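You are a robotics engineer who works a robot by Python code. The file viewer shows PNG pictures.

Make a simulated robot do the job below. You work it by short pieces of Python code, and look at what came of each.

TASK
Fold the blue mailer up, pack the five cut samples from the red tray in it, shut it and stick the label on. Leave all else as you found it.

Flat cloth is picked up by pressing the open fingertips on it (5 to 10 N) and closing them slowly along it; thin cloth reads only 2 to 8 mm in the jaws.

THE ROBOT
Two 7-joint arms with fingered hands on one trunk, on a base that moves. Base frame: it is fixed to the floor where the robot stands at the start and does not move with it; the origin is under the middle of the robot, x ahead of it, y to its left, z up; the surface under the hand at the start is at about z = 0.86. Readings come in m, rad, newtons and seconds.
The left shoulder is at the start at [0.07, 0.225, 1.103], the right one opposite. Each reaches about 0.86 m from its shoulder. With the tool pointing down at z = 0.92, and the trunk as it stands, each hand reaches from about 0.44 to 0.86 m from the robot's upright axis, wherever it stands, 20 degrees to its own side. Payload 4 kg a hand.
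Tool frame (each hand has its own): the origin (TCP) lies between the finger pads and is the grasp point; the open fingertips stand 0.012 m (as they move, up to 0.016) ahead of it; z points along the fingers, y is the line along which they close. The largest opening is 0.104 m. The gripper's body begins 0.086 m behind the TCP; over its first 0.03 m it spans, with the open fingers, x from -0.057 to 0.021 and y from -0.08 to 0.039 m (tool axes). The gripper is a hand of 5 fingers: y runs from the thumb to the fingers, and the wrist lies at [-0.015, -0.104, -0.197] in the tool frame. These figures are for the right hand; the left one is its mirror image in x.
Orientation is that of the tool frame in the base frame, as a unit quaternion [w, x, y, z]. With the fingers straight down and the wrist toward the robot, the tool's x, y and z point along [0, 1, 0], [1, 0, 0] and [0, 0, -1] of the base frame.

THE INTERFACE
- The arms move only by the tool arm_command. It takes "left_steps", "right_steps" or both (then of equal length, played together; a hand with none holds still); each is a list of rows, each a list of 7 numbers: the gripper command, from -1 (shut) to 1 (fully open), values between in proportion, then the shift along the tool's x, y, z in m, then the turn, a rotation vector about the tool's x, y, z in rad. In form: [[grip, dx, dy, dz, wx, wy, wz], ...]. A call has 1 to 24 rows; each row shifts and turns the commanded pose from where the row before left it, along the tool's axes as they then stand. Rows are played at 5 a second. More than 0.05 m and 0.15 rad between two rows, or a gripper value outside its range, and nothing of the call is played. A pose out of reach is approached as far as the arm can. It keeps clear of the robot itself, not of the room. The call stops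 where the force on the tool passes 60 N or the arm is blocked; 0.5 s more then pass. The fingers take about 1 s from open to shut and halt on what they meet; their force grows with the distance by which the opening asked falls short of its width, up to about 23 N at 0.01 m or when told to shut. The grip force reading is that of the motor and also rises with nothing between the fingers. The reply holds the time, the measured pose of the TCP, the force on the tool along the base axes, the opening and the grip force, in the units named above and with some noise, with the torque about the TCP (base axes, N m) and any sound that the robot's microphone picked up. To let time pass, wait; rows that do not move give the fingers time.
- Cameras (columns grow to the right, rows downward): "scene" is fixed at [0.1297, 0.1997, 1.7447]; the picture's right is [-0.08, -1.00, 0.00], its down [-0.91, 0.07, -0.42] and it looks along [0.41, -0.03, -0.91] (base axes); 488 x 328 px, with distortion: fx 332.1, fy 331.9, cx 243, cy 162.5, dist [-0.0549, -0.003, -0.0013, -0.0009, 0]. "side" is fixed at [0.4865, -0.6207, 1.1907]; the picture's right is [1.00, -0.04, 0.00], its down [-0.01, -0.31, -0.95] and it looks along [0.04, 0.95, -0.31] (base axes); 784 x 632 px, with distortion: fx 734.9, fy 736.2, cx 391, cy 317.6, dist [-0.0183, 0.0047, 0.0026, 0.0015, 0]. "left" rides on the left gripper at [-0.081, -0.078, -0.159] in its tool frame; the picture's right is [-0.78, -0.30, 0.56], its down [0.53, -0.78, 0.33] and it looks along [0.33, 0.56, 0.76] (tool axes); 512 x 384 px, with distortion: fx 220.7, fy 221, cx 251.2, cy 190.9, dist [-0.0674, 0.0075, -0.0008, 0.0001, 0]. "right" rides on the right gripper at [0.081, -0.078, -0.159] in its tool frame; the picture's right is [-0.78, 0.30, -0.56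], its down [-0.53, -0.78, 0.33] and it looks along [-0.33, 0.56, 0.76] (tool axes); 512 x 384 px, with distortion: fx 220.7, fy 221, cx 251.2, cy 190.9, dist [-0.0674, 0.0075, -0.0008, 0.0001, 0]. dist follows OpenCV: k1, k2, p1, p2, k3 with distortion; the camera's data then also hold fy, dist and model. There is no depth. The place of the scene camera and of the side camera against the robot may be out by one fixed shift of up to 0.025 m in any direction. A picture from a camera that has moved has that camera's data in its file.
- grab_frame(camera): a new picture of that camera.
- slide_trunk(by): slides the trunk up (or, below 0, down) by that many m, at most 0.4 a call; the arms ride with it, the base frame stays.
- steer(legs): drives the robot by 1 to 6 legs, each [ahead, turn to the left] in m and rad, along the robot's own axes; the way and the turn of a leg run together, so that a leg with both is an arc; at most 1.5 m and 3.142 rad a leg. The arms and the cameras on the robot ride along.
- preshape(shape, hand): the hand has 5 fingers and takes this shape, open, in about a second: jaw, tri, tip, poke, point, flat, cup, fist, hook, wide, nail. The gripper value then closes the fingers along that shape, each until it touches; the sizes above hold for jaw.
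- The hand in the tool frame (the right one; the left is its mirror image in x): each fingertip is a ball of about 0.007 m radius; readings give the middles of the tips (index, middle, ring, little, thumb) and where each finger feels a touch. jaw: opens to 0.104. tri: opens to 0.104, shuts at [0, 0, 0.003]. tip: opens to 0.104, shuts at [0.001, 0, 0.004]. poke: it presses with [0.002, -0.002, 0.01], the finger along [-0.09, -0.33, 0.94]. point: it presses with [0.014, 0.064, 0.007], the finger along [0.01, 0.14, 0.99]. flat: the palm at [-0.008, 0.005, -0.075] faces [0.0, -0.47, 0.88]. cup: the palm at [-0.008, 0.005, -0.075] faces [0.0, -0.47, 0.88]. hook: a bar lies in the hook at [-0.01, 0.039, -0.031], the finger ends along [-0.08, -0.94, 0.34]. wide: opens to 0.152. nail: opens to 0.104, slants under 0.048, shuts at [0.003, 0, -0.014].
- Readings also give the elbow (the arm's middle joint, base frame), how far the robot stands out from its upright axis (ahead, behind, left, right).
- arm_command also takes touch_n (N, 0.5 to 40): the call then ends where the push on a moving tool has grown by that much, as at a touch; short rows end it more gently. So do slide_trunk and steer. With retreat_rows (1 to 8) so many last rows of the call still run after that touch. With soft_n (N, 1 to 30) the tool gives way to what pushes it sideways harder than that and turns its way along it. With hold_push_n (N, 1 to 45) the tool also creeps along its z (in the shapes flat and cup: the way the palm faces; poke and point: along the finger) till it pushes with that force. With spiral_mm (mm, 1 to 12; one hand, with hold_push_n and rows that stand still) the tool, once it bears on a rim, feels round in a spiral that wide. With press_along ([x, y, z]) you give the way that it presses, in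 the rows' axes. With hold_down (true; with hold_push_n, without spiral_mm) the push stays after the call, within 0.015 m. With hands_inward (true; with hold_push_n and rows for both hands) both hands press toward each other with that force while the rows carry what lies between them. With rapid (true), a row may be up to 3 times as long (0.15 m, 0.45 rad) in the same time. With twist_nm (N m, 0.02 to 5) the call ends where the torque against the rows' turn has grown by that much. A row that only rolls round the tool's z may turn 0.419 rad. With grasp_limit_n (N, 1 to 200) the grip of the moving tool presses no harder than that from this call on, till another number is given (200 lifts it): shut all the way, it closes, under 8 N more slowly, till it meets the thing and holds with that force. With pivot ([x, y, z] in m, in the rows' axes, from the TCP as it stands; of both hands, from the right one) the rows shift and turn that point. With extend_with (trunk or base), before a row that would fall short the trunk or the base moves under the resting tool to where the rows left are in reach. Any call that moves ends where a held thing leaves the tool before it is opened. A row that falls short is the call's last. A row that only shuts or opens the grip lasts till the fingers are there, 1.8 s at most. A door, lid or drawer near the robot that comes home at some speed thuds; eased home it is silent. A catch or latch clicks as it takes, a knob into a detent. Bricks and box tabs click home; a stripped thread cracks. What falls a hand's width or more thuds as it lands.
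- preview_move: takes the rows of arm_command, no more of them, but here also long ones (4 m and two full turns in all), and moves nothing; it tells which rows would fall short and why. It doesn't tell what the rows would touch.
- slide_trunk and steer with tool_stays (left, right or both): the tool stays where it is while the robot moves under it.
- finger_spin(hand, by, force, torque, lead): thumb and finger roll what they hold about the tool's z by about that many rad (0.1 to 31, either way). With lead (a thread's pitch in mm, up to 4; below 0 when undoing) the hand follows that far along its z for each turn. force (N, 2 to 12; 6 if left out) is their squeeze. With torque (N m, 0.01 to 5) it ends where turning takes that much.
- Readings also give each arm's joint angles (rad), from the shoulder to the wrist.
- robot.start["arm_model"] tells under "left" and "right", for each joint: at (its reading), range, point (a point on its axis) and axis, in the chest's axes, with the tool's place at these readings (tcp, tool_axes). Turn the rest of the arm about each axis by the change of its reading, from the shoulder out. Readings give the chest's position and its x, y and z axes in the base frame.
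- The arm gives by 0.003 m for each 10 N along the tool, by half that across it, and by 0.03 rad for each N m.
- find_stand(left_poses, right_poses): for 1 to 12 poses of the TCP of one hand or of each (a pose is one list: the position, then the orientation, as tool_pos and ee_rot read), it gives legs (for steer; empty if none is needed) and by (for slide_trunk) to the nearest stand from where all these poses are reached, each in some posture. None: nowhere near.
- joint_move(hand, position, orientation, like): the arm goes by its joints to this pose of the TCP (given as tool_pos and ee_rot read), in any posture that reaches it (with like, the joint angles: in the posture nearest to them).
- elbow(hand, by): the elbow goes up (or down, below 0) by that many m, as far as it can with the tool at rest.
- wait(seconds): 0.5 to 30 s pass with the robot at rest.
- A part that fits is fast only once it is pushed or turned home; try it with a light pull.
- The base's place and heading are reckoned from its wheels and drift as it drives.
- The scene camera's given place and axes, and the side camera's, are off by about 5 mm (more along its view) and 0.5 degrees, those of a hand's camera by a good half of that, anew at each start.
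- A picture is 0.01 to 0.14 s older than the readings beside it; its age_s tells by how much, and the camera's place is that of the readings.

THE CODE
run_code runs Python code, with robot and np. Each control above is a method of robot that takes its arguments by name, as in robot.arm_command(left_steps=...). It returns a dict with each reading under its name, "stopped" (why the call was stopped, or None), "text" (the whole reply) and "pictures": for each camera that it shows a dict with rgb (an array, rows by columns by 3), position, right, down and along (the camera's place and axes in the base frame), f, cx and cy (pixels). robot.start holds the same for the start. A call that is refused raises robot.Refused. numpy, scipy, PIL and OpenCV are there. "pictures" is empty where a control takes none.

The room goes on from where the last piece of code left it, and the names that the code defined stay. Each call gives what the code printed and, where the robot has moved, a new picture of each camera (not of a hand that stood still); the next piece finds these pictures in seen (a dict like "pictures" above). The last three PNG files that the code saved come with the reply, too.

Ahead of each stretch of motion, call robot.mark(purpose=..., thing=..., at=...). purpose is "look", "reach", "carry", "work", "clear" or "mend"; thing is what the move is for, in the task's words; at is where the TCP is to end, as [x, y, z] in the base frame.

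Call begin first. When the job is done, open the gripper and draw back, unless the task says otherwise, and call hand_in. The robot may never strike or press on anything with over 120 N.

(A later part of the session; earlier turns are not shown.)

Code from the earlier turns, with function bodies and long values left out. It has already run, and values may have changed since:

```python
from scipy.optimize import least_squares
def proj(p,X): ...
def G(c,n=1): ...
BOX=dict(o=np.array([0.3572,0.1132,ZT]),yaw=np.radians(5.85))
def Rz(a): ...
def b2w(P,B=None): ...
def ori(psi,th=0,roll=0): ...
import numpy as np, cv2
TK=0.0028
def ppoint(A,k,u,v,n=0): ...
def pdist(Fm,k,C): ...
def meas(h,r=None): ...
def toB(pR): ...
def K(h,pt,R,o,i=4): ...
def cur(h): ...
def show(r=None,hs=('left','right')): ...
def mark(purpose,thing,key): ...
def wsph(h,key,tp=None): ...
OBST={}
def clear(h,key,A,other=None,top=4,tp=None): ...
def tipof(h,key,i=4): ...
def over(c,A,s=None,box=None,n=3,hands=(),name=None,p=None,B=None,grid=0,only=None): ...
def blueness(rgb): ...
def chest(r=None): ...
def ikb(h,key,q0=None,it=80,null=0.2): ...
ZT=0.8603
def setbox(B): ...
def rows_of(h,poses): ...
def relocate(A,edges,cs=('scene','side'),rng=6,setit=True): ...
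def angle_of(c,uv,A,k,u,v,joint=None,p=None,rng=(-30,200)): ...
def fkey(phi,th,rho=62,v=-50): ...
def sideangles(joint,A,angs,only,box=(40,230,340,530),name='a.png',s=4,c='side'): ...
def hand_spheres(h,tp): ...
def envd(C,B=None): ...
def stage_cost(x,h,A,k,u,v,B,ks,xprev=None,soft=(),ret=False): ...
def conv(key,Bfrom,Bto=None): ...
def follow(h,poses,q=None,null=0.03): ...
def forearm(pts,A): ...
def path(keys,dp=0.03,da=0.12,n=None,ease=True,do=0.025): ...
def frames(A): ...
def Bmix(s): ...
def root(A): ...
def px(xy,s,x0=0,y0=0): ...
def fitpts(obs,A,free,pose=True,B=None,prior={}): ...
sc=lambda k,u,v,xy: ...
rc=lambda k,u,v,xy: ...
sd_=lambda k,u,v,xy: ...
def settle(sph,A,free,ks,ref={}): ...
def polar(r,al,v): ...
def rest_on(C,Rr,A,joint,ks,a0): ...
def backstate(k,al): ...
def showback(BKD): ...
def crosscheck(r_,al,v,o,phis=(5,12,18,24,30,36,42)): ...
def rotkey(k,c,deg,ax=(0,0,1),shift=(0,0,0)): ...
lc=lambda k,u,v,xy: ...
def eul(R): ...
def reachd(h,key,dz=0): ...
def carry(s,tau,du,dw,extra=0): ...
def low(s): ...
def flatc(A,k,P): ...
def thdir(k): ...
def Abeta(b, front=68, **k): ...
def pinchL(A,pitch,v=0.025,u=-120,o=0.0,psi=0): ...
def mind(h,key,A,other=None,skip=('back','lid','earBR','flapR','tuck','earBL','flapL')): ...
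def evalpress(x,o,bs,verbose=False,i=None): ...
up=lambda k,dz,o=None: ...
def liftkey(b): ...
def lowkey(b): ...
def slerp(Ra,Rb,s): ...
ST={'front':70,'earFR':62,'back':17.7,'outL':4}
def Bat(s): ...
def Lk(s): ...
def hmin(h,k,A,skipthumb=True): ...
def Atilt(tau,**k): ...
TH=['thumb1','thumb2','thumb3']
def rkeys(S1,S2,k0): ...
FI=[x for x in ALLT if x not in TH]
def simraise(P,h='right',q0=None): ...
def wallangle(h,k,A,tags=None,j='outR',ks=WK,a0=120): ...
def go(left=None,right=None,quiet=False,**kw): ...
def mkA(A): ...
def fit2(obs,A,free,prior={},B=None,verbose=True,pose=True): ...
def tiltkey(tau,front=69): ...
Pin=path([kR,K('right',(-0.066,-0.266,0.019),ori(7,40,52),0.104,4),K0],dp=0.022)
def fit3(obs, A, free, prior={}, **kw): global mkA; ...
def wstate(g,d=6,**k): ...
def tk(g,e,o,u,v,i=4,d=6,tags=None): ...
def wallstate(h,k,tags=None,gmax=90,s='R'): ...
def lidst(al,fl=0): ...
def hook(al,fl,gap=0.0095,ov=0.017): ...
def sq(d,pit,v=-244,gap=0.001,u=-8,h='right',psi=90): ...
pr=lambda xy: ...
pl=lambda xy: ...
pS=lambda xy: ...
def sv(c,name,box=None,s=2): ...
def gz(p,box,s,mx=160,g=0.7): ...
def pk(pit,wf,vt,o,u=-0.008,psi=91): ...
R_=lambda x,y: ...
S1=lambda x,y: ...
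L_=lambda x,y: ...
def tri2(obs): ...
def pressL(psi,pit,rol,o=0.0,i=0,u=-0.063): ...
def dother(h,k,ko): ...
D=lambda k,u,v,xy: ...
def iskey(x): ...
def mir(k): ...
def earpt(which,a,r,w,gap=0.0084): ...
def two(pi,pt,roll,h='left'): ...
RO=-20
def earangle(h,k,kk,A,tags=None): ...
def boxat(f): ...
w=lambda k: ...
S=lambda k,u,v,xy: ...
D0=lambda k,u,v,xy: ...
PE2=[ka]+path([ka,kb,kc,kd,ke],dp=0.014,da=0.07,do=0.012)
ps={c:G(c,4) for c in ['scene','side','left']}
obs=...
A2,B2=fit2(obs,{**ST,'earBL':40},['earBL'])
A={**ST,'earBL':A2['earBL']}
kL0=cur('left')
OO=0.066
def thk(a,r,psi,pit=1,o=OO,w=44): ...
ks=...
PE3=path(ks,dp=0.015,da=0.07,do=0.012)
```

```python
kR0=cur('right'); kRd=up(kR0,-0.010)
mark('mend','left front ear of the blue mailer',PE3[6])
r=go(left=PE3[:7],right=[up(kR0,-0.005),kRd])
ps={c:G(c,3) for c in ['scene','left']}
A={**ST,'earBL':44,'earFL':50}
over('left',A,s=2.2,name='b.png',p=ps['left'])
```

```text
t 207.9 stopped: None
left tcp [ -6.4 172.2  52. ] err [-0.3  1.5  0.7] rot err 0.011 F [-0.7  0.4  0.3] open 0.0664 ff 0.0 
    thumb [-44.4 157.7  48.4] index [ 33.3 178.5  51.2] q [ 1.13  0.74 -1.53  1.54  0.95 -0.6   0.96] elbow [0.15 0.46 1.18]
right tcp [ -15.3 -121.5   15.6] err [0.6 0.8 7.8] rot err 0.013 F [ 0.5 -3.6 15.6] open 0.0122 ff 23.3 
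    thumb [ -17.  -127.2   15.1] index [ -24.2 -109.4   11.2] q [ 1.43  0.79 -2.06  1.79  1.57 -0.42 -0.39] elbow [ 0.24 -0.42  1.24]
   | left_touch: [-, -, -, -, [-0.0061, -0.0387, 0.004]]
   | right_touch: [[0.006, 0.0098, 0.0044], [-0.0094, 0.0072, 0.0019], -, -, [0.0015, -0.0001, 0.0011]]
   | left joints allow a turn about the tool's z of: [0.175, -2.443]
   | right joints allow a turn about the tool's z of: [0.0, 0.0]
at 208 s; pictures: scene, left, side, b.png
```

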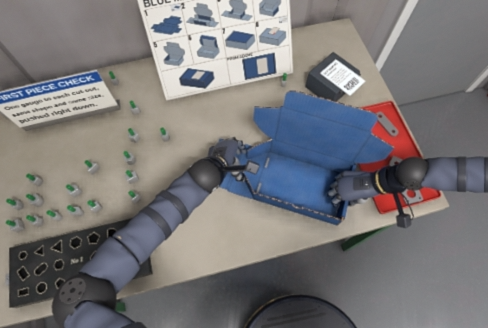

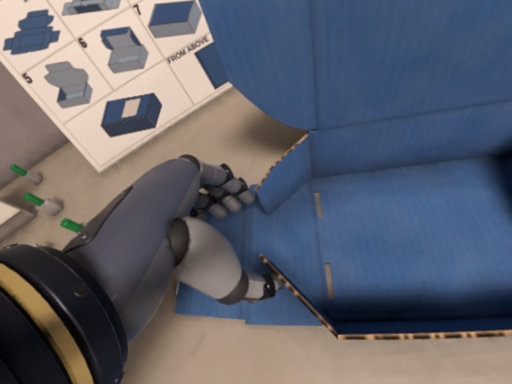

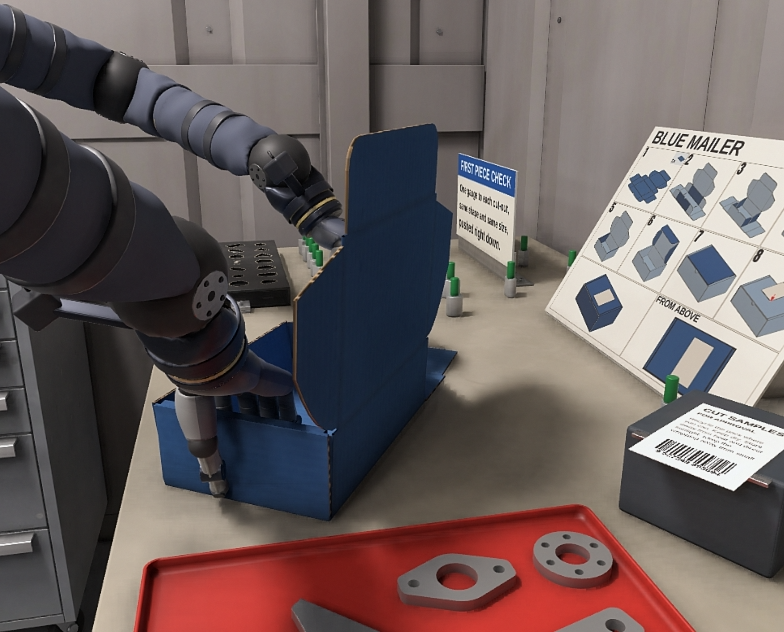

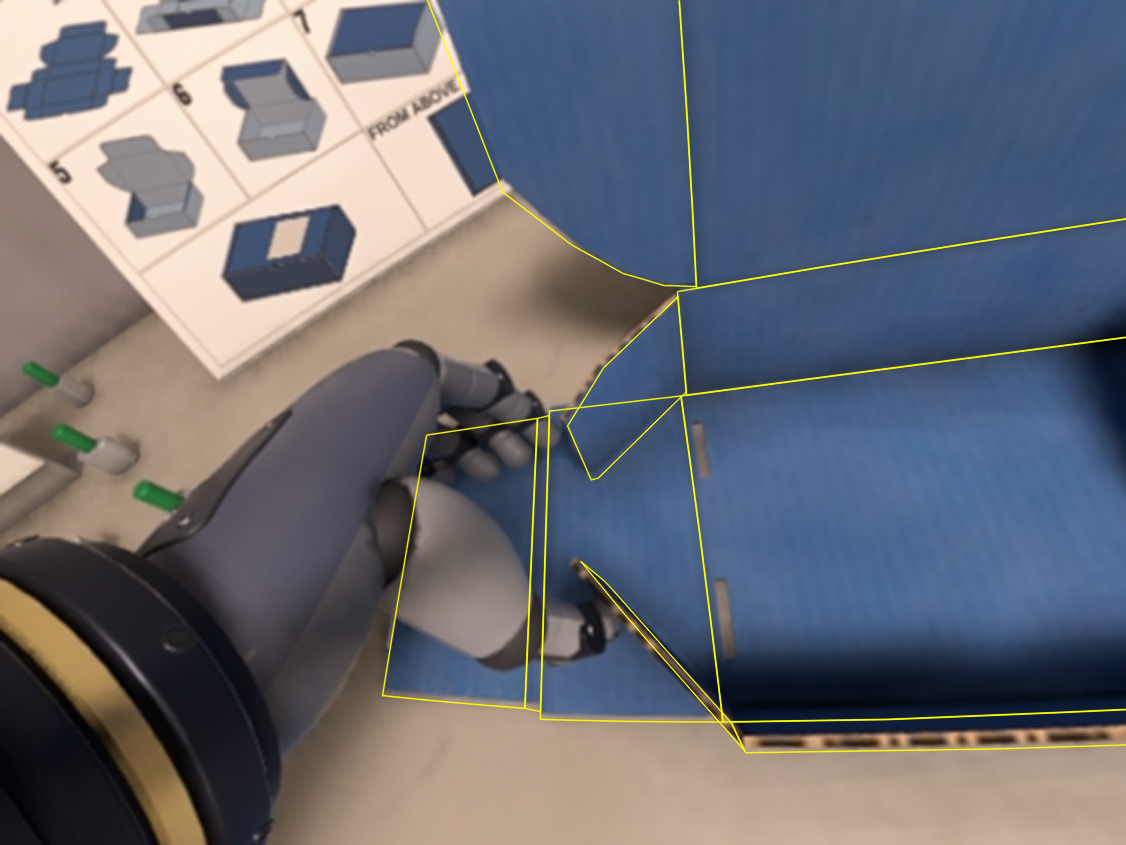

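```python
sh=lambda k,d:(k[0]+np.array(d)/1e3,k[1],k[2])
PE4=[sh(PE3[6],(9,0,0)),sh(PE3[7],(7,-1,0)),sh(PE3[8],(5,-2,0))]+[sh(k,(3,-1,0)) for k in PE3[9:]]
mark('work','left ears of the blue mailer',PE4[-1])
r=go(left=PE4)
ps={c:G(c,3) for c in ['scene','left']}
A={**ST,'earBL':130,'earFL':130}
over('left',A,s=2.2,name='b.png',p=ps['left'])
```

```text
t 210.0 stopped: None
left tcp [ 4.  95.9 52.3] err [0.7 1.1 0.7] rot err 0.010 F [ 0.2  1.1 -0.2] open 0.0622 ff 0.4 
    thumb [-32.1  92.4  48.5] index [42.3 92.7 51.4] q [ 1.17  0.64 -1.59  1.54  1.08 -0.58  0.76] elbow [0.17 0.43 1.18]
   | left_touch: [[-0.0106, 0.045, 0.0046], -, -, -, [-0.0029, -0.0446, 0.0037]]
   | right_touch: [[0.0079, 0.0097, 0.0042], [-0.0106, 0.0072, 0.0027], -, -, [0.0017, 0.0, 0.0011]]
   | left joints allow a turn about the tool's z of: [0.175, -2.618]
at 210 s; pictures: scene, left, side, b.png
```

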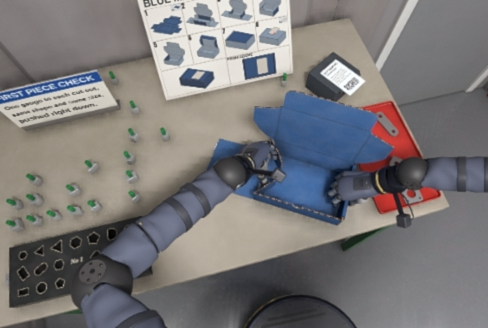

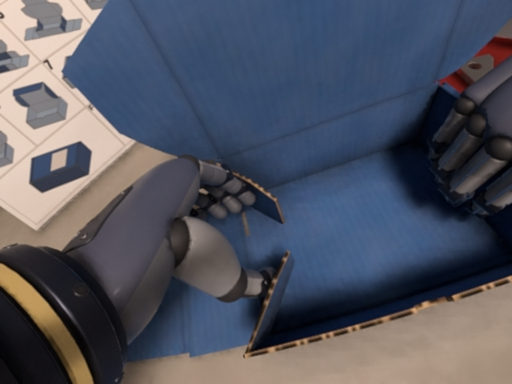

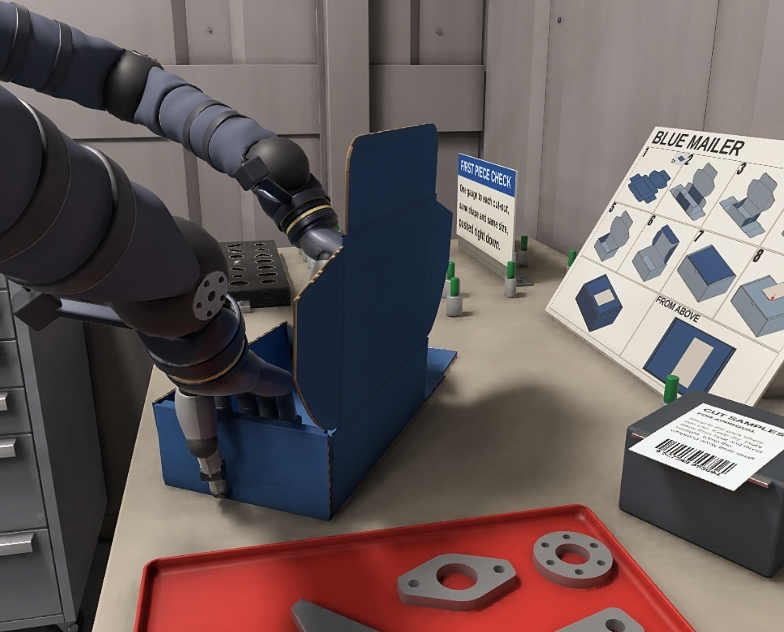

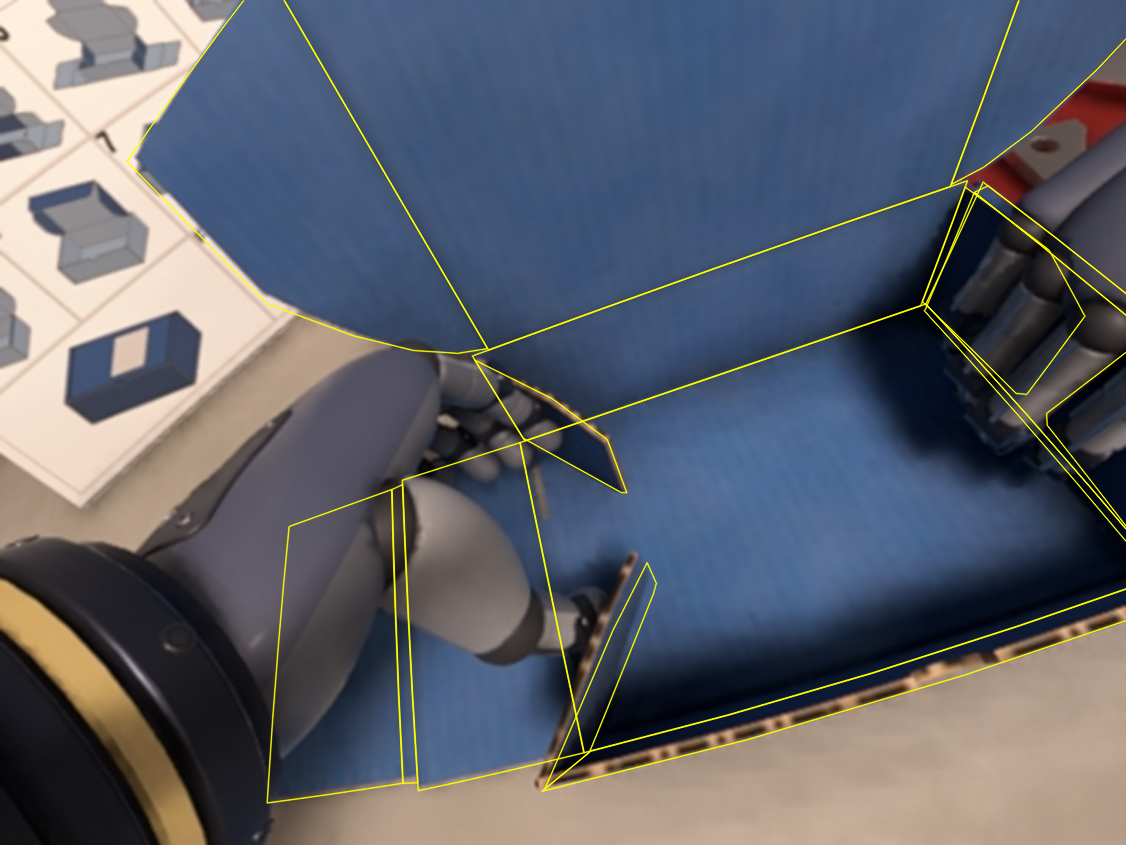

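```python
ST.update({'earBL':66,'earFL':63})
Bnow=dict(o=b2w([0.002,0,0]),yaw=BOX['yaw']-np.radians(0.5)); setbox(Bnow); Bnow=dict(o=BOX['o'].copy(),yaw=BOX['yaw'])
def Aroll(r,**k): return {**ST,'tau':0,'roll':r,'dw':0.1194*np.sin(np.radians(r)),**k}
print(np.round(ppoint(Aroll(10),'inL',0,268.5)*1e3,1),np.round(ppoint(Aroll(10),'base',0,-119)*1e3,1))
kR0=cur('right'); kL0=cur('left'); pm=toB(meas('right'))[0]; kRf=(np.array([kR0[0][0],kR0[0][1]+0.0005,0.0165]),kR0[1],0.0)
cp=np.array([pm[0]-0.003,-0.117,0.014]); piv=np.array([0,-0.1194,0])
DY=13.5
def boxat(f):
    yw=Bnow['yaw']+np.radians(DY)*f; o=b2w(cp,Bnow)-Rz(yw)@cp; o[2]=ZT; return dict(o=o,yaw=yw)
N=18
fy=np.r_[0,0,0,(1-np.cos(np.pi*np.arange(1,9)/8))/2,np.ones(7)]; rel=np.r_[0,0,0,np.linspace(0,11,9)[1:],np.full(7,11)]; rol=np.r_[np.zeros(11),(1-np.cos(np.pi*np.arange(1,7)/6))/2*10,10]
PRm=[]
for i in range(N):
    k=kRf if i>0 else up(kR0,0.006)
    k=rotkey(k,cp,rel[i],ax=(1,0,0)); k=rotkey(k,piv,rol[i],ax=(1,0,0)); k=up(k,-0.001*rol[i]/10); PRm.append(conv(k,boxat(fy[i]),Bnow))
pre=sh(mir(Pin[0]),(-8,10,26))
PLb=path([kL0,(kL0[0]+[-0.002,0.062,0.006],ori(3,3,-22),0.068),(np.array([-0.012,0.215,0.092]),ori(-1,16,-33),0.082),(np.array([-0.035,0.29,0.105]),ori(-3,31,-45),0.098),pre],n=14)
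PLb+= [PLb[-1]]*(N-14); PLm=[conv(k,boxat(f),Bnow) for k,f in zip(PLb,fy)]
FL=follow('left',PLm); FR=follow('right',PRm)
for i in range(N):
    Bf=boxat(fy[i]); setbox(Bf); k=conv(PLm[i],Bnow,Bf); kr=conv(PRm[i],Bnow,Bf); A=Aroll(rol[i],**({'earBL':130,'earFL':130} if i<4 else {}))
    s=clear('left',k,A,None,top=2); s2=clear('right',(kr[0],kr[1],0.006),A,None,top=12); setbox(Bnow)
    print(i,s,np.round(FL[i][0],2),'| R',eul(kr[1]),np.round(tipof('right',(kr[0],kr[1],0.006))*1e3),np.round(FR[i][0],2))
print(s2)
print(robot.preview_move(left_steps=rows_of('left',PLm),right_steps=rows_of('right',PRm))['text'][:300])
```

```text
[  0.  263.6  73.1] [   0.  -117.2    1.5]
0 earFL/thumb3 5 earBL/index3 6 [ 1.17  0.65 -1.59  1.51  1.16 -0.56  0.68] | R [102.6  -2.   -0. ] [ -15. -132.   11.] [ 1.39  0.79 -2.03  1.79  1.54 -0.45 -0.38]
1 earFL/thumb3 21 flapL/middle1 21 [ 1.18  0.67 -1.59  1.47  1.29 -0.53  0.54] | R [102.6  -2.   -0. ] [ -15. -132.   14.] [ 1.37  0.81 -1.98  1.79  1.53 -0.48 -0.38]
2 flapL/index1 27 outL/ring3 33 [ 1.17  0.7  -1.57  1.43  1.43 -0.51  0.37] | R [102.6  -2.   -0. ] [ -15. -132.   14.] [ 1.35  0.81 -1.95  1.79  1.51 -0.5  -0.38]
3 flapL/index1 35 topL/ring3 38 [ 1.15  0.74 -1.53  1.41  1.55 -0.5   0.23] | R [102.6  -0.7  -0.3] [ -15. -132.   14.] [ 1.31  0.83 -1.91  1.79  1.53 -0.49 -0.43]
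4 earFL/thumb3 33 earBL/index3 36 [ 1.1   0.81 -1.47  1.44  1.65 -0.45  0.13] | R [102.6   0.7  -0.6] [ -15. -132.   13.] [ 1.28  0.84 -1.87  1.78  1.57 -0.5  -0.52]
5 earFL/thumb3 47 flapL/index2 52 [ 1.03  0.89 -1.41  1.5   1.73 -0.39  0.08] | R [102.6   2.   -0.9] [ -15. -132.   13.] [ 1.24  0.86 -1.83  1.77  1.64 -0.51 -0.64]
6 flapL/index3 62 flapL/index2 62 [ 0.94  0.98 -1.33  1.56  1.82 -0.31  0.  ] | R [102.5   3.4  -1.2] [ -15. -132.   12.] [ 1.2   0.86 -1.78  1.75  1.72 -0.53 -0.77]
7 inL/thumb3 66 topL/thumb3 70 [ 0.8   1.05 -1.2   1.61  1.96 -0.25 -0.14] | R [102.5   4.7  -1.5] [ -15. -132.   12.] [ 1.16  0.87 -1.73  1.73  1.79 -0.56 -0.9 ]
8 inL/thumb3 67 table/thumb3 73 [ 0.58  1.1  -0.98  1.65  2.12 -0.22 -0.31] | R [102.5   6.1  -1.8] [ -15. -132.   12.] [ 1.12  0.87 -1.68  1.71  1.85 -0.6  -1.01]
9 inL/thumb3 68 table/thumb3 75 [ 0.33  1.09 -0.7   1.67  2.26 -0.24 -0.47] | R [102.4   7.4  -2.1] [ -15. -132.   11.] [ 1.09  0.87 -1.64  1.69  1.89 -0.62 -1.09]
10 inL/thumb3 69 table/thumb3 74 [ 0.13  1.02 -0.45  1.65  2.32 -0.29 -0.58] | R [102.4   8.7  -2.4] [ -15. -132.   11.] [ 1.05  0.88 -1.6   1.68  1.92 -0.63 -1.14]
11 pins/palm 57 inL/thumb3 60 [ 0.    0.91 -0.26  1.62  2.33 -0.36 -0.65] | R [102.3   9.4  -2.5] [ -15. -132.   11.] [ 1.03  0.88 -1.57  1.68  1.93 -0.63 -1.16]
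12 pins/little1 36 inL/thumb3 40 [-0.07  0.78 -0.12  1.56  2.31 -0.44 -0.72] | R [102.3  11.2  -2.9] [ -15. -132.   10.] [ 0.99  0.89 -1.53  1.67  1.96 -0.63 -1.21]
13 pins/little1 26 inL/thumb3 31 [-0.1   0.71 -0.05  1.53  2.28 -0.49 -0.73] | R [102.1  13.6  -3.5] [ -15. -132.    9.] [ 0.94  0.9  -1.47  1.66  2.01 -0.64 -1.3 ]
14 pins/little1 26 inL/thumb3 32 [-0.1   0.69 -0.03  1.53  2.24 -0.5  -0.7 ] | R [102.   16.1  -4. ] [ -15. -133.    9.] [ 0.88  0.91 -1.42  1.65  2.07 -0.65 -1.38]
15 pins/little1 26 block/flange 35 [-0.1   0.67 -0.01  1.53  2.2  -0.52 -0.68] | R [101.8  17.9  -4.4] [ -15. -133.    8.] [ 0.83  0.91 -1.37  1.64  2.1  -0.66 -1.43]
16 pins/little1 26 block/flange 35 [-0.1   0.65  0.01  1.53  2.17 -0.53 -0.66] | R [101.8  18.5  -4.5] [ -15. -133.    8.] [ 0.81  0.91 -1.34  1.64  2.1  -0.67 -1.45]
17 pins/little1 26 block/flange 35 [-0.1   0.64  0.03  1.53  2.14 -0.55 -0.64] | R [101.8  18.5  -4.5] [ -15. -133.    8.] [ 0.79  0.91 -1.32  1.64  2.09 -0.67 -1.44]
inR/index2 -9 inR/index3 -9 earFR/index3 -8 outR/index3 -6 topR/index1 -6 earFR/index2 -5 table/thumb3 -2 outR/index2 -2 earBR/ring3 -2 base/middle3 0 earBR/ring2 8 base/middle2 15
every row is in reach
left fingertips at the last pose, as now bent (base frame): [[0.433, 0.363, 0.953], [0.436, 0.374, 0.94], [0.439, 0.386, 0.929], [0.436, 0.405, 0.924], [0.369, 0.344, 0.918]]
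right fingertips at the last pose, as now bent (base frame): [[0.354, -0.07, 0.874], [0.371, -0.072, 0.
at 210 s; pictures: scene, side
```

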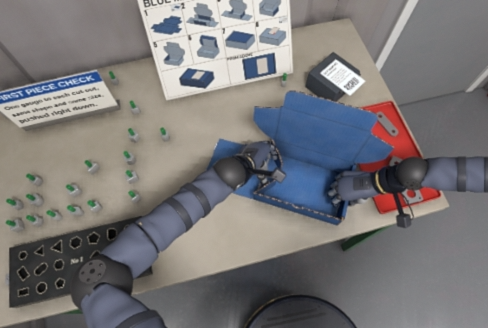

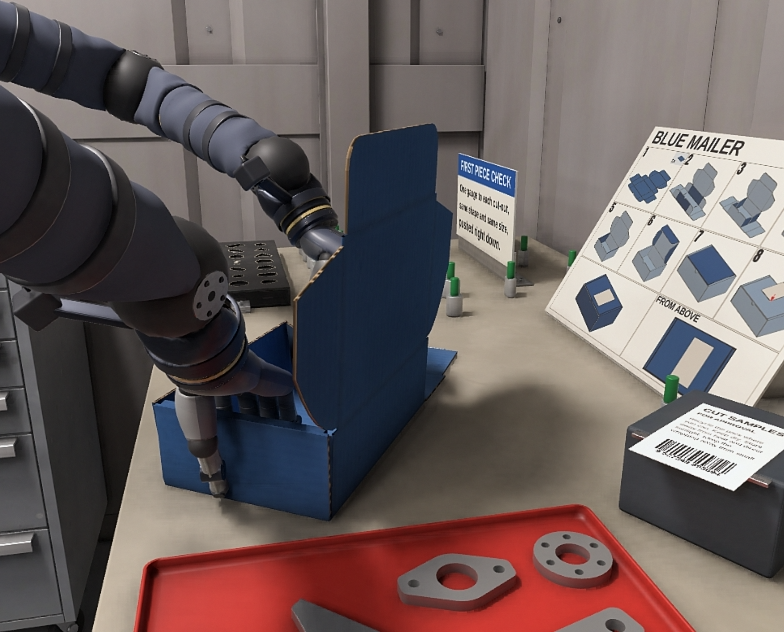

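```python
PRm=[]
for i in range(N):
    k=kRf if i>0 else up(kR0,0.006)
    k=rotkey(k,cp,rel[i],ax=(1,0,0)); k=rotkey(k,piv,rol[i],ax=(1,0,0)); k=up(k,0.001*rol[i]/10); PRm.append(conv(k,boxat(fy[i]),Bnow))
mark('reach','left side wall of the blue mailer',PLm[-1])
r=go(left=PLm,right=PRm,quiet=True)
setbox(boxat(1)); show()
ps={c:G(c,3) for c in ['scene','side','left']}
A=Aroll(10)
over('left',A,s=2.2,name='b.png',p=ps['left'])
over('scene',A,s=5,box=(150,70,370,280),name='a.png',p=ps['scene'])
over('side',A,s=1.6,name='c.png',p=ps['side'])
```

```text
t 214.5 stopped: None
left tcp [-54.6 317.   73. ] err [ 0.7 -0.2 -0.1] rot err 0.004 F [-0.2  0.1  0.5] open 0.0981 ff 0.0 
    thumb [-100.7  288.9   49.1] index [ -5.8 337.4 101. ] q [-0.09  0.78 -0.13  1.54  2.46 -0.43 -0.84] elbow [-0.09  0.45  1.05]
right tcp [ -17.1 -123.2   15.7] err [-0.3  1.8 -0.1] rot err 0.008 F [-0.8  0.9  0.5] open 0.0109 ff 22.8 
    thumb [ -18.9 -126.9   13.1] index [ -26.5 -109.2   16.1] q [ 0.97  0.93 -1.56  1.65  2.27 -0.58 -1.53] elbow [ 0.18 -0.46  1.16]
   | right_touch: [[0.0073, 0.0108, 0.0028], [-0.0101, 0.0079, 0.0015], [-0.0276, 0.0055, -0.0016], -, [0.0017, 0.0015, 0.0021]]
   | left joints allow a turn about the tool's z of: [2.443, -0.698]
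   | right joints allow a turn about the tool's z of: [1.222, -2.618]
at 215 s; pictures: scene, right, left, side, b.png, a.png, c.png
```

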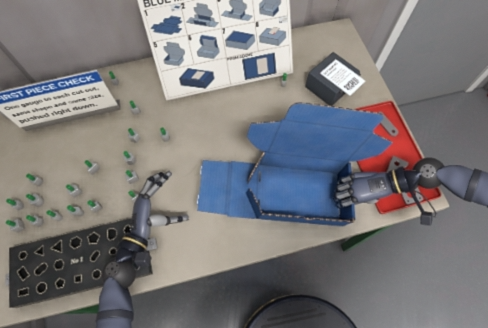

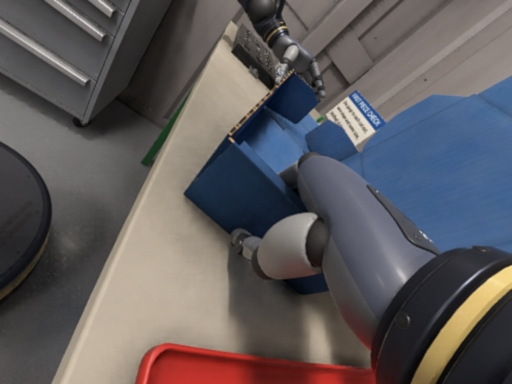

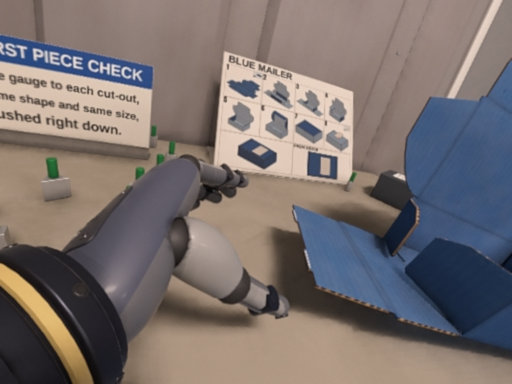

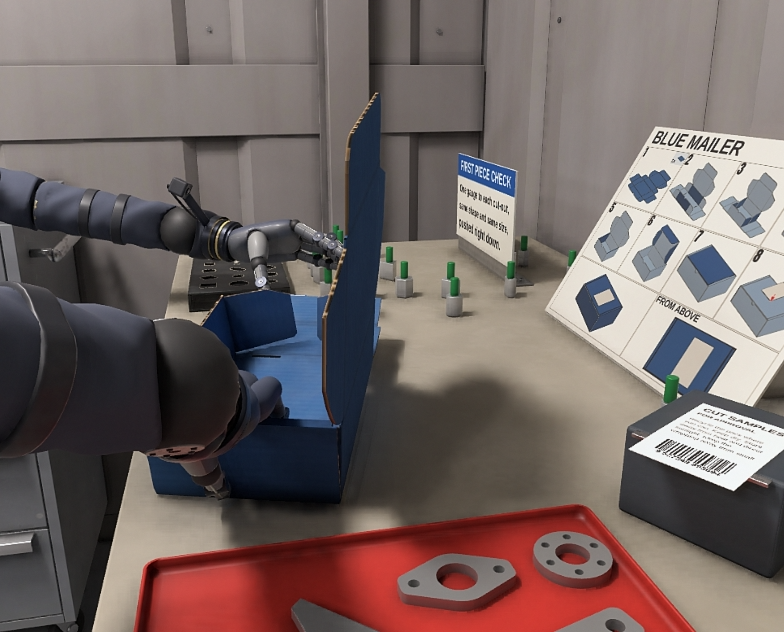

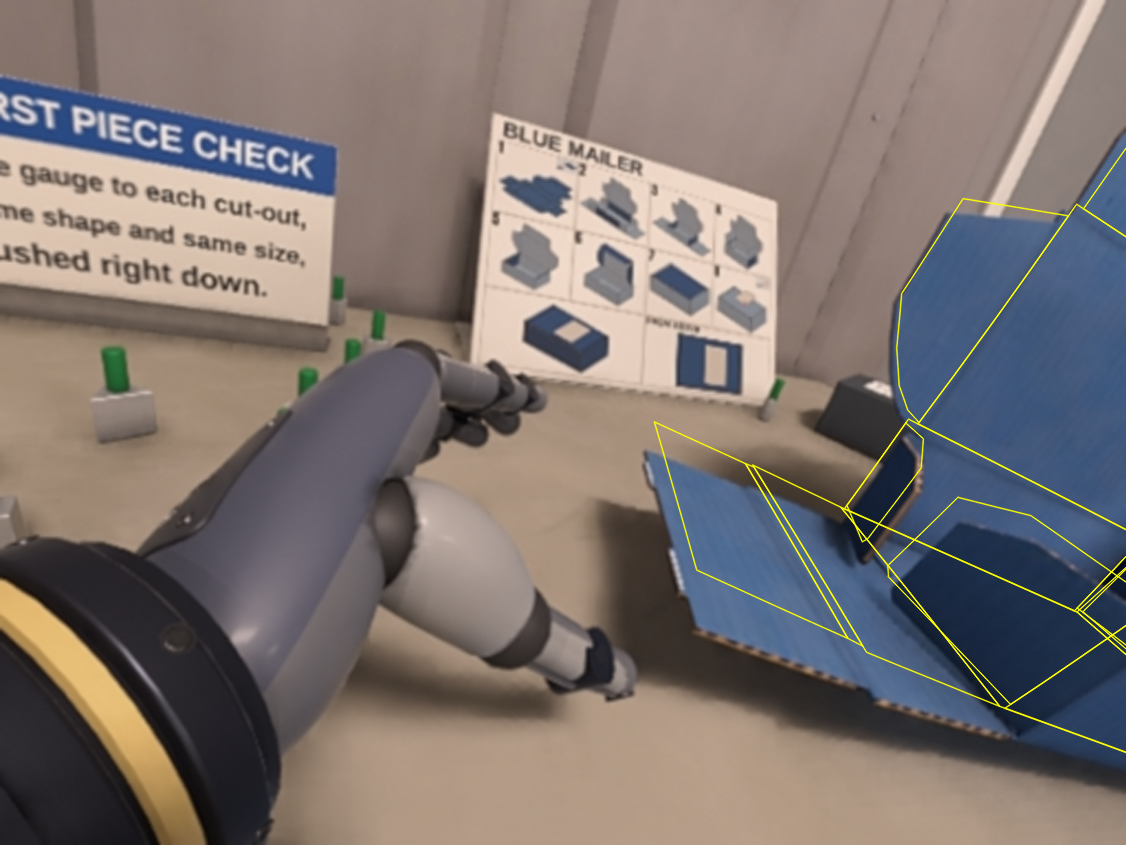

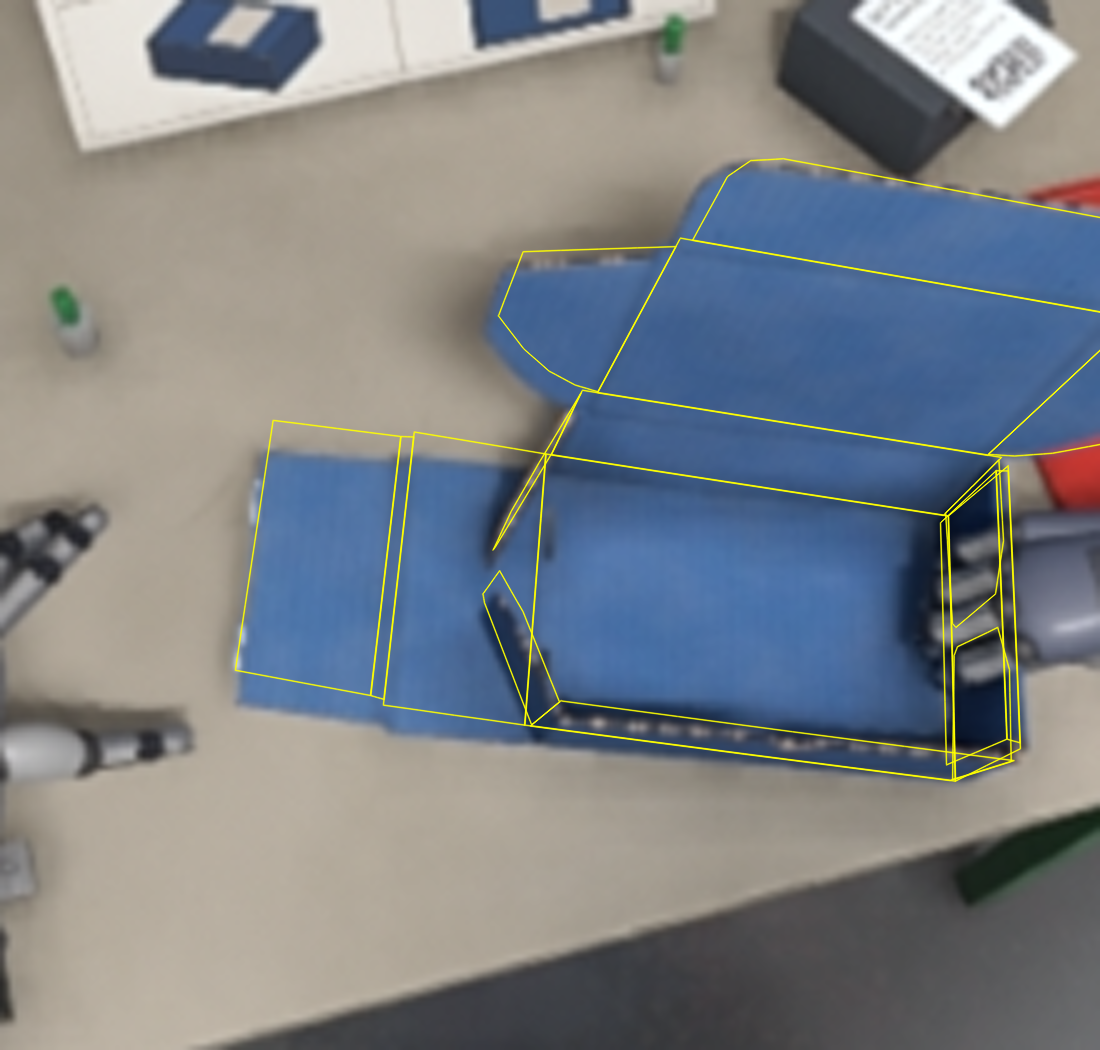

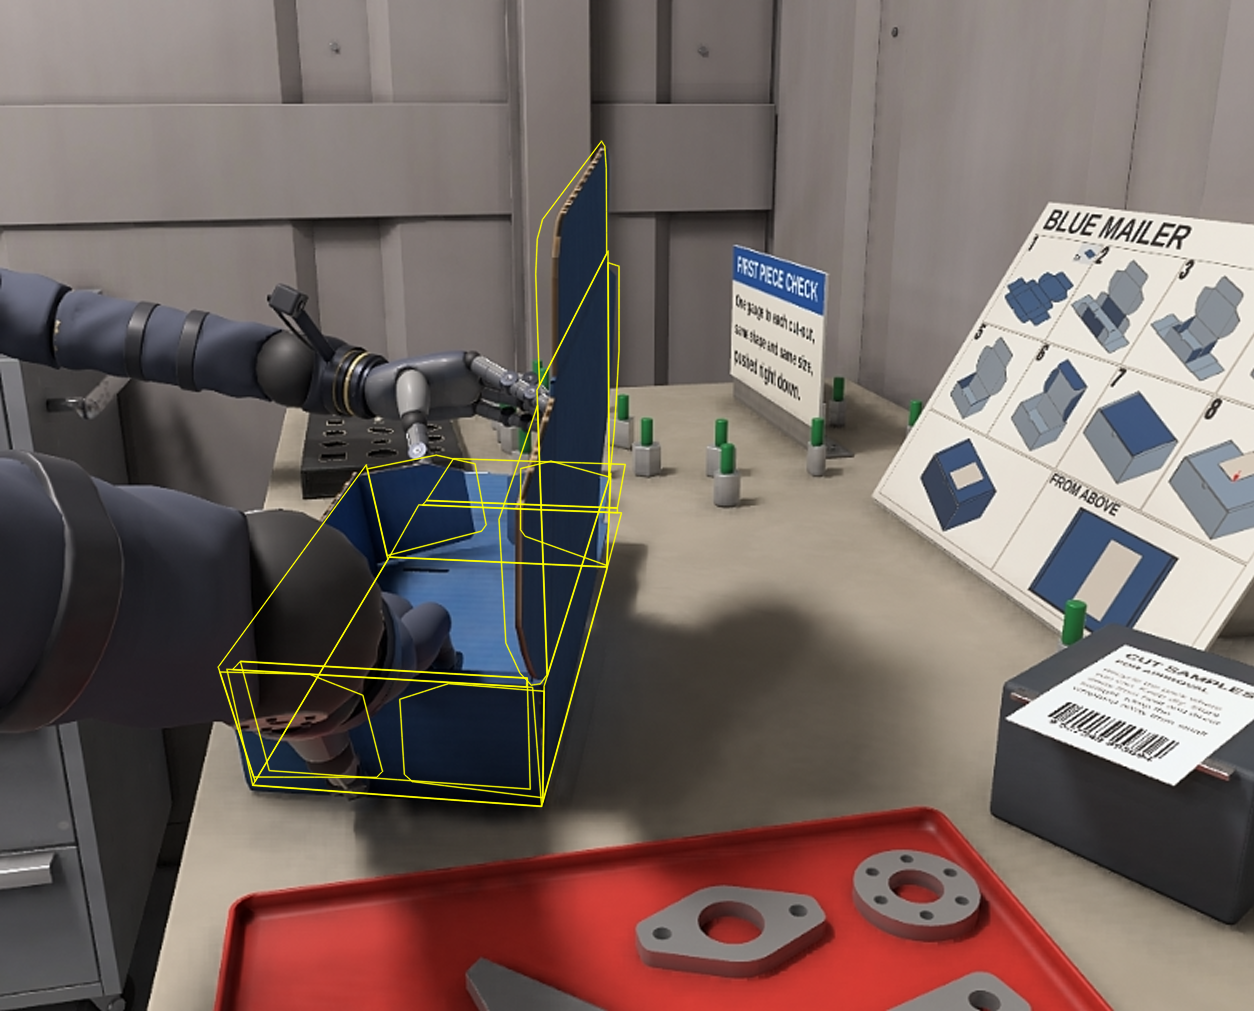

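```python
_mk=mkA
def fitr(obs,A,free,prior={}):
    def mk(x):
        A2=dict(A); A2.update(dict(zip(free,x)))
        if 'roll' in A2: A2['dw']=0.1194*np.sin(np.radians(A2['roll']))+A2.get('lift',0)/1e3
        return A2,dict(o=BOX['o']+[x[-3]/1e3,x[-2]/1e3,0],yaw=BOX['yaw']+np.radians(x[-1]))
    def rs(x):
        A2,B2=mk(x); return np.concatenate([proj(p,b2w(ppoint(A2,k,u,v),B2))[0]-uv for p,k,u,v,uv in obs]+[[(A2[k]-m)/sd for k,(m,sd) in prior.items()]])
    s=least_squares(rs,[A.get(k,0) for k in free]+[0,0,0],loss='soft_l1'); A2,B2=mk(s.x)
    print({k:round(float(A2[k]),1) for k in free},'o',B2['o'],'yaw %.2f'%np.degrees(B2['yaw']),'res',np.round(s.fun,1)); return A2,B2
S=lambda k,u,v,xy:(ps['scene'],k,u,v,px(xy,5,150,70))
obs=[lc('inL',70,268.5,(646,451)),lc('inL',-70,268.5,(694,628)),lc('outL',-77,192,(877,703)),lc('flapL',271,171,(947,213)),lc('earFL',-132,187,(958,523)),lc('earBL',84,187,(865,560)),
 S('inL',70,268.5,(262,452)),S('inL',-70,268.5,(238,702)),S('outL',-77,192,(385,730)),S('flapL',271,171,(506,265)),S('base',-78,-119,(965,783)),sd_('base',-78,-119,(247,791)),sd_('base',78,-119,(543,803)),sd_('tuck',366,84,(603,147))]
A2,B2=fitr(obs,Aroll(8),['roll','tau','lift','outL','earFL','earBL','lid'],prior={'tau':(0,1),'lift':(0,2),'outL':(1.5,1.5)})
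setbox(B2); print(np.round(ppoint(A2,'inL',-35,240)*1e3,1),np.round(ppoint(A2,'inL',-70,268.5)*1e3,1),np.round(ppoint(A2,'inL',70,268.5)*1e3,1)); show()
```

```text
{'roll': 7.8, 'tau': -0.4, 'lift': 0.5, 'outL': 1.2, 'earFL': 61.5, 'earBL': 64.7, 'lid': 0.4} o [0.3945 0.0344 0.8603] yaw -7.71 res [-0.4 -0.6  0.5  0.4 -2.1 -2.2  0.7 -2.3  0.   0.4  0.  -0.1  0.9  0.5  0.3  0.8  0.6  0.6 -1.4  1.5  0.3 -0.1 -0.5 -0.4  0.3  0.4  0.3  1.  -0.4  0.2 -0.2]
[-35.3 237.4  53.9] [-70.3 265.5  58.1] [ 69.7 265.5  59.2]
t 214.5 stopped: None
left tcp [-38.5 320.2  73. ] err [ 0.7 -0.2 -0.1] rot err 0.004 F [-0.2  0.1  0.5] open 0.0981 ff 0.0 
    thumb [-85.6 293.8  49.1] index [ 11.1 338.7 101. ] q [-0.09  0.78 -0.13  1.54  2.46 -0.43 -0.84] elbow [-0.09  0.45  1.05]
right tcp [ -17.4 -121.1   15.7] err [-0.2  1.8 -0.1] rot err 0.008 F [-0.7  0.9  0.5] open 0.0109 ff 22.8 
    thumb [ -19.3 -124.8   13.1] index [ -26.3 -106.8   16.1] q [ 0.97  0.93 -1.56  1.65  2.27 -0.58 -1.53] elbow [ 0.18 -0.46  1.16]
   | right_touch: [[0.0073, 0.0108, 0.0028], [-0.0101, 0.0079, 0.0015], [-0.0276, 0.0055, -0.0016], -, [0.0017, 0.0015, 0.0021]]
   | left joints allow a turn about the tool's z of: [2.443, -0.698]
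   | right joints allow a turn about the tool's z of: [1.222, -2.618]
at 215 s; pictures: none, as the robot has not moved
```

```python
Aro=dict(A2); ST.update({'earFL':61.5,'earBL':64.7,'lid':0.8,'outL':1.3})
WL=['outL','topL','inL']
def gL(k,tags=None): return wallangle('left',k,ST,tags,j='outL',ks=WL,a0=60)
def obst(h,k):
    C,Rr,T=wsph(h,k); W=b2w(C); best=min(((fn(W)-Rr).min(),nm,T[(fn(W)-Rr).argmin()]) for nm,fn in OBST.items()); dt=envd(C)[0]-Rr
    return '%s/%s %.0f table/%s %.0f'%(best[1],best[2],best[0]*1e3,T[dt.argmin()],dt.min()*1e3)
def gthumb(k):
    C,Rr,T=wsph('left',k); m=np.isin(T,TH)
    for g in np.arange(60,-1,-0.5):
        Fm=frames({**ST,'outL':g}); D=np.min([pdist(Fm,kk,C[m])[0]-Rr[m] for kk in WL],0)
        if D.min()<0: return g,T[m][D.argmin()]
    return 0,None
for e in [(-11,40,-52),(-11,32,-52),(-11,34,-58),(-5,34,-55),(0,30,-58)]:
  for tp in [(-35,237,13),(-45,250,12),(-55,250,12),(-45,258,12),(-58,240,12)]:
    k=K('left',np.array(tp)/1e3,ori(*e),0.104,4)
    print(e,tp,'g',gthumb(k),obst('left',k))
# angle at which the wall meets the ears
for g in np.arange(5,30,0.5):
    A={**ST,'outL':g}; d=[pdist(frames(A),'outL',np.array([ppoint(A,kk,s*80,183),ppoint(A,kk,s*84,187)]))[0].min() for kk,s in (('earFL',-1),('earBL',1))]
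    if min(d)<0.0005: print('ear contact at',g,d); break
```

```text
(-11, 40, -52) (-35, 237, 13) g (np.float64(17.0), np.str_('thumb2')) block/wrist 4 table/thumb3 4
(-11, 40, -52) (-45, 250, 12) g (np.float64(13.5), np.str_('thumb2')) block/wrist 2 table/thumb3 3
(-11, 40, -52) (-55, 250, 12) g (np.float64(13.5), np.str_('thumb2')) block/wrist 2 table/thumb3 3
(-11, 40, -52) (-45, 258, 12) g (np.float64(11.0), np.str_('thumb3')) block/wrist 2 table/thumb3 3
(-11, 40, -52) (-58, 240, 12) g (np.float64(16.0), np.str_('thumb2')) block/wrist 2 table/thumb3 3
(-11, 32, -52) (-35, 237, 13) g (np.float64(17.5), np.str_('thumb2')) block/wrist 16 table/thumb3 5
(-11, 32, -52) (-45, 250, 12) g (np.float64(13.5), np.str_('thumb2')) block/wrist 15 table/thumb3 4
(-11, 32, -52) (-55, 250, 12) g (np.float64(13.5), np.str_('thumb2')) block/wrist 15 table/thumb3 4
(-11, 32, -52) (-45, 258, 12) g (np.float64(11.0), np.str_('thumb3')) block/wrist 15 table/thumb3 4
(-11, 32, -52) (-58, 240, 12) g (np.float64(16.5), np.str_('thumb2')) block/wrist 15 table/thumb3 4
(-11, 34, -58) (-35, 237, 13) g (np.float64(16.0), np.str_('thumb2')) block/wrist 0 table/thumb3 5
(-11, 34, -58) (-45, 250, 12) g (np.float64(12.5), np.str_('thumb2')) block/wrist -1 table/thumb3 4
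(-11, 34, -58) (-55, 250, 12) g (np.float64(12.5), np.str_('thumb2')) block/wrist -1 table/thumb3 4
(-11, 34, -58) (-45, 258, 12) g (np.float64(10.0), np.str_('thumb3')) block/wrist -1 table/thumb3 4
(-11, 34, -58) (-58, 240, 12) g (np.float64(14.5), np.str_('thumb2')) block/wrist -1 table/thumb3 4
(-5, 34, -55) (-35, 237, 13) g (np.float64(16.5), np.str_('thumb2')) block/wrist 8 table/thumb3 5
(-5, 34, -55) (-45, 250, 12) g (np.float64(13.0), np.str_('thumb2')) block/wrist 6 table/thumb3 4
(-5, 34, -55) (-55, 250, 12) g (np.float64(13.0), np.str_('thumb2')) block/wrist 6 table/thumb3 4
(-5, 34, -55) (-45, 258, 12) g (np.float64(10.5), np.str_('thumb3')) block/wrist 6 table/thumb3 4
(-5, 34, -55) (-58, 240, 12) g (np.float64(15.5), np.str_('thumb2')) block/wrist 6 table/thumb3 4
(0, 30, -58) (-35, 237, 13) g (np.float64(16.0), np.str_('thumb2')) block/wrist 7 table/thumb3 5
(0, 30, -58) (-45, 250, 12) g (np.float64(12.5), np.str_('thumb2')) block/wrist 4 table/thumb3 4
(0, 30, -58) (-55, 250, 12) g (np.float64(12.5), np.str_('thumb2')) block/wrist 4 table/thumb3 4
(0, 30, -58) (-45, 258, 12) g (np.float64(10.0), np.str_('thumb3')) block/wrist 4 table/thumb3 4
(0, 30, -58) (-58, 240, 12) g (np.float64(15.0), np.str_('thumb2')) block/wrist 4 table/thumb3 4
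ear contact at 11.5 [np.float64(0.0005588809379311942), np.float64(0.0004348458622480348)]
at 215 s; pictures: none, as the robot has not moved
```

```python
kL0=cur('left'); kR0=cur('right')
kin=K('left',np.array([-0.038,0.248,0.013]),ori(-11,30,-50),0.104,4)
kmid=K('left',np.array([-0.066,0.276,0.022]),ori(-7,33,-51),0.104,4)
PLi=path([kL0,kmid,kin],dp=0.018)
for k in PLi: print('L',np.round(tipof('left',k)*1e3),clear('left',k,Aro,None,top=3),obst('left',k))
print(gthumb(kin))
HP=(86,18.5,8)
def hookk(o,dw=0,pit=HP[1],v=0.051): return K('right',np.array([-0.0235,v,TK+0.007+dw]),ori(HP[0],pit,HP[2]),o,4)
def anyear(k,kk):
    C,Rr,T=wsph('right',k); m=np.isin(T,FI)
    for a in np.arange(55,150,1.0):
        D=pdist(frames({**ST,kk:a}),kk,C[m])[0]-Rr[m]
        if D.min()>0: return a,last if a>55 else None
        last=T[m][D.argmin()]
for o in (0.104,0.09,0.078,0.07):
    k=hookk(o); print(o,[np.round(tipof('right',k,i)*1e3) for i in range(4)],anyear(k,'earFL'),anyear(k,'earBL'),'wall max',wallangle('right',k,ST,None,j='outL',ks=WL,a0=0) if False else '',clear('right',k,{**ST,'outL':14,'earFL':62,'earBL':65},kin,top=6))
    C,Rr,T=wsph('right',k)
    print('    wall meets right hand at',next(g for g in range(10,100) if min((pdist(frames({**ST,'outL':g}),kk,C)[0]-Rr).min() for kk in WL)<0))
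```

```text
L [-83. 291.  43.] pins/little1 23 inL/thumb3 25 block/flange 32 pins/little1 23 table/thumb3 34
L [-77. 286.  33.] pins/palm 21 table/thumb3 24 block/flange 25 pins/palm 21 table/thumb3 24
L [-70. 280.  25.] table/thumb3 16 block/flange 19 pins/palm 23 block/flange 19 table/thumb3 16
L [-61. 272.  19.] table/thumb3 11 block/flange 19 inL/thumb2 23 block/flange 19 table/thumb3 11
L [-52. 263.  16.] table/thumb3 7 inL/index3 16 inL/thumb2 20 block/flange 20 table/thumb3 7
L [-43. 253.  13.] inL/index3 3 table/thumb3 5 inL/index2 14 block/wrist 23 table/thumb3 5
L [-38. 248.  13.] inL/index3 -3 table/thumb3 5 inL/index2 7 block/wrist 24 table/thumb3 5
(np.float64(15.0), np.str_('thumb2'))
0.104 [array([-17., 163.,  47.]), array([  0., 162.,  43.]), array([ 17., 161.,  45.]), array([ 34., 151.,  60.])] (np.float64(66.0), np.str_('index2')) (np.float64(70.0), np.str_('little2')) wall max  earBL/little2 -2 earFL/index2 -2 earBL/little3 -2 earFL/index3 -1 base/thumb3 -0 table/thumb3 3
    wall meets right hand at 34
0.09 [array([-18., 150.,  42.]), array([ -1., 149.,  39.]), array([ 16., 147.,  41.]), array([ 32., 138.,  55.])] (np.float64(74.0), np.str_('index2')) (np.float64(83.0), np.str_('little2')) wall max  earBL/little3 -8 earFL/index3 -8 earBL/ring2 -8 earFL/index2 -7 base/thumb3 -2 table/thumb3 1
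    wall meets right hand at 37
0.078 [array([-19., 138.,  39.]), array([ -3., 138.,  36.]), array([ 14., 136.,  37.]), array([ 31., 128.,  51.])] (np.float64(55.0), None) (np.float64(55.0), None) wall max  base/thumb3 -2 earBL/ring2 -2 earFL/index3 -2 earBL/ring3 -2 table/thumb3 0 earFL/index2 0
    wall meets right hand at 44
0.07 [array([-20., 131.,  36.]), array([ -4., 130.,  33.]), array([ 13., 128.,  35.]), array([ 30., 121.,  48.])] (np.float64(55.0), None) (np.float64(55.0), None) wall max  base/thumb3 -2 table/thumb3 -0 earFL/index3 3 earBL/ring2 4 earBL/ring3 4 earFL/index2 5
    wall meets right hand at 50
at 215 s; pictures: none, as the robot has not moved
```

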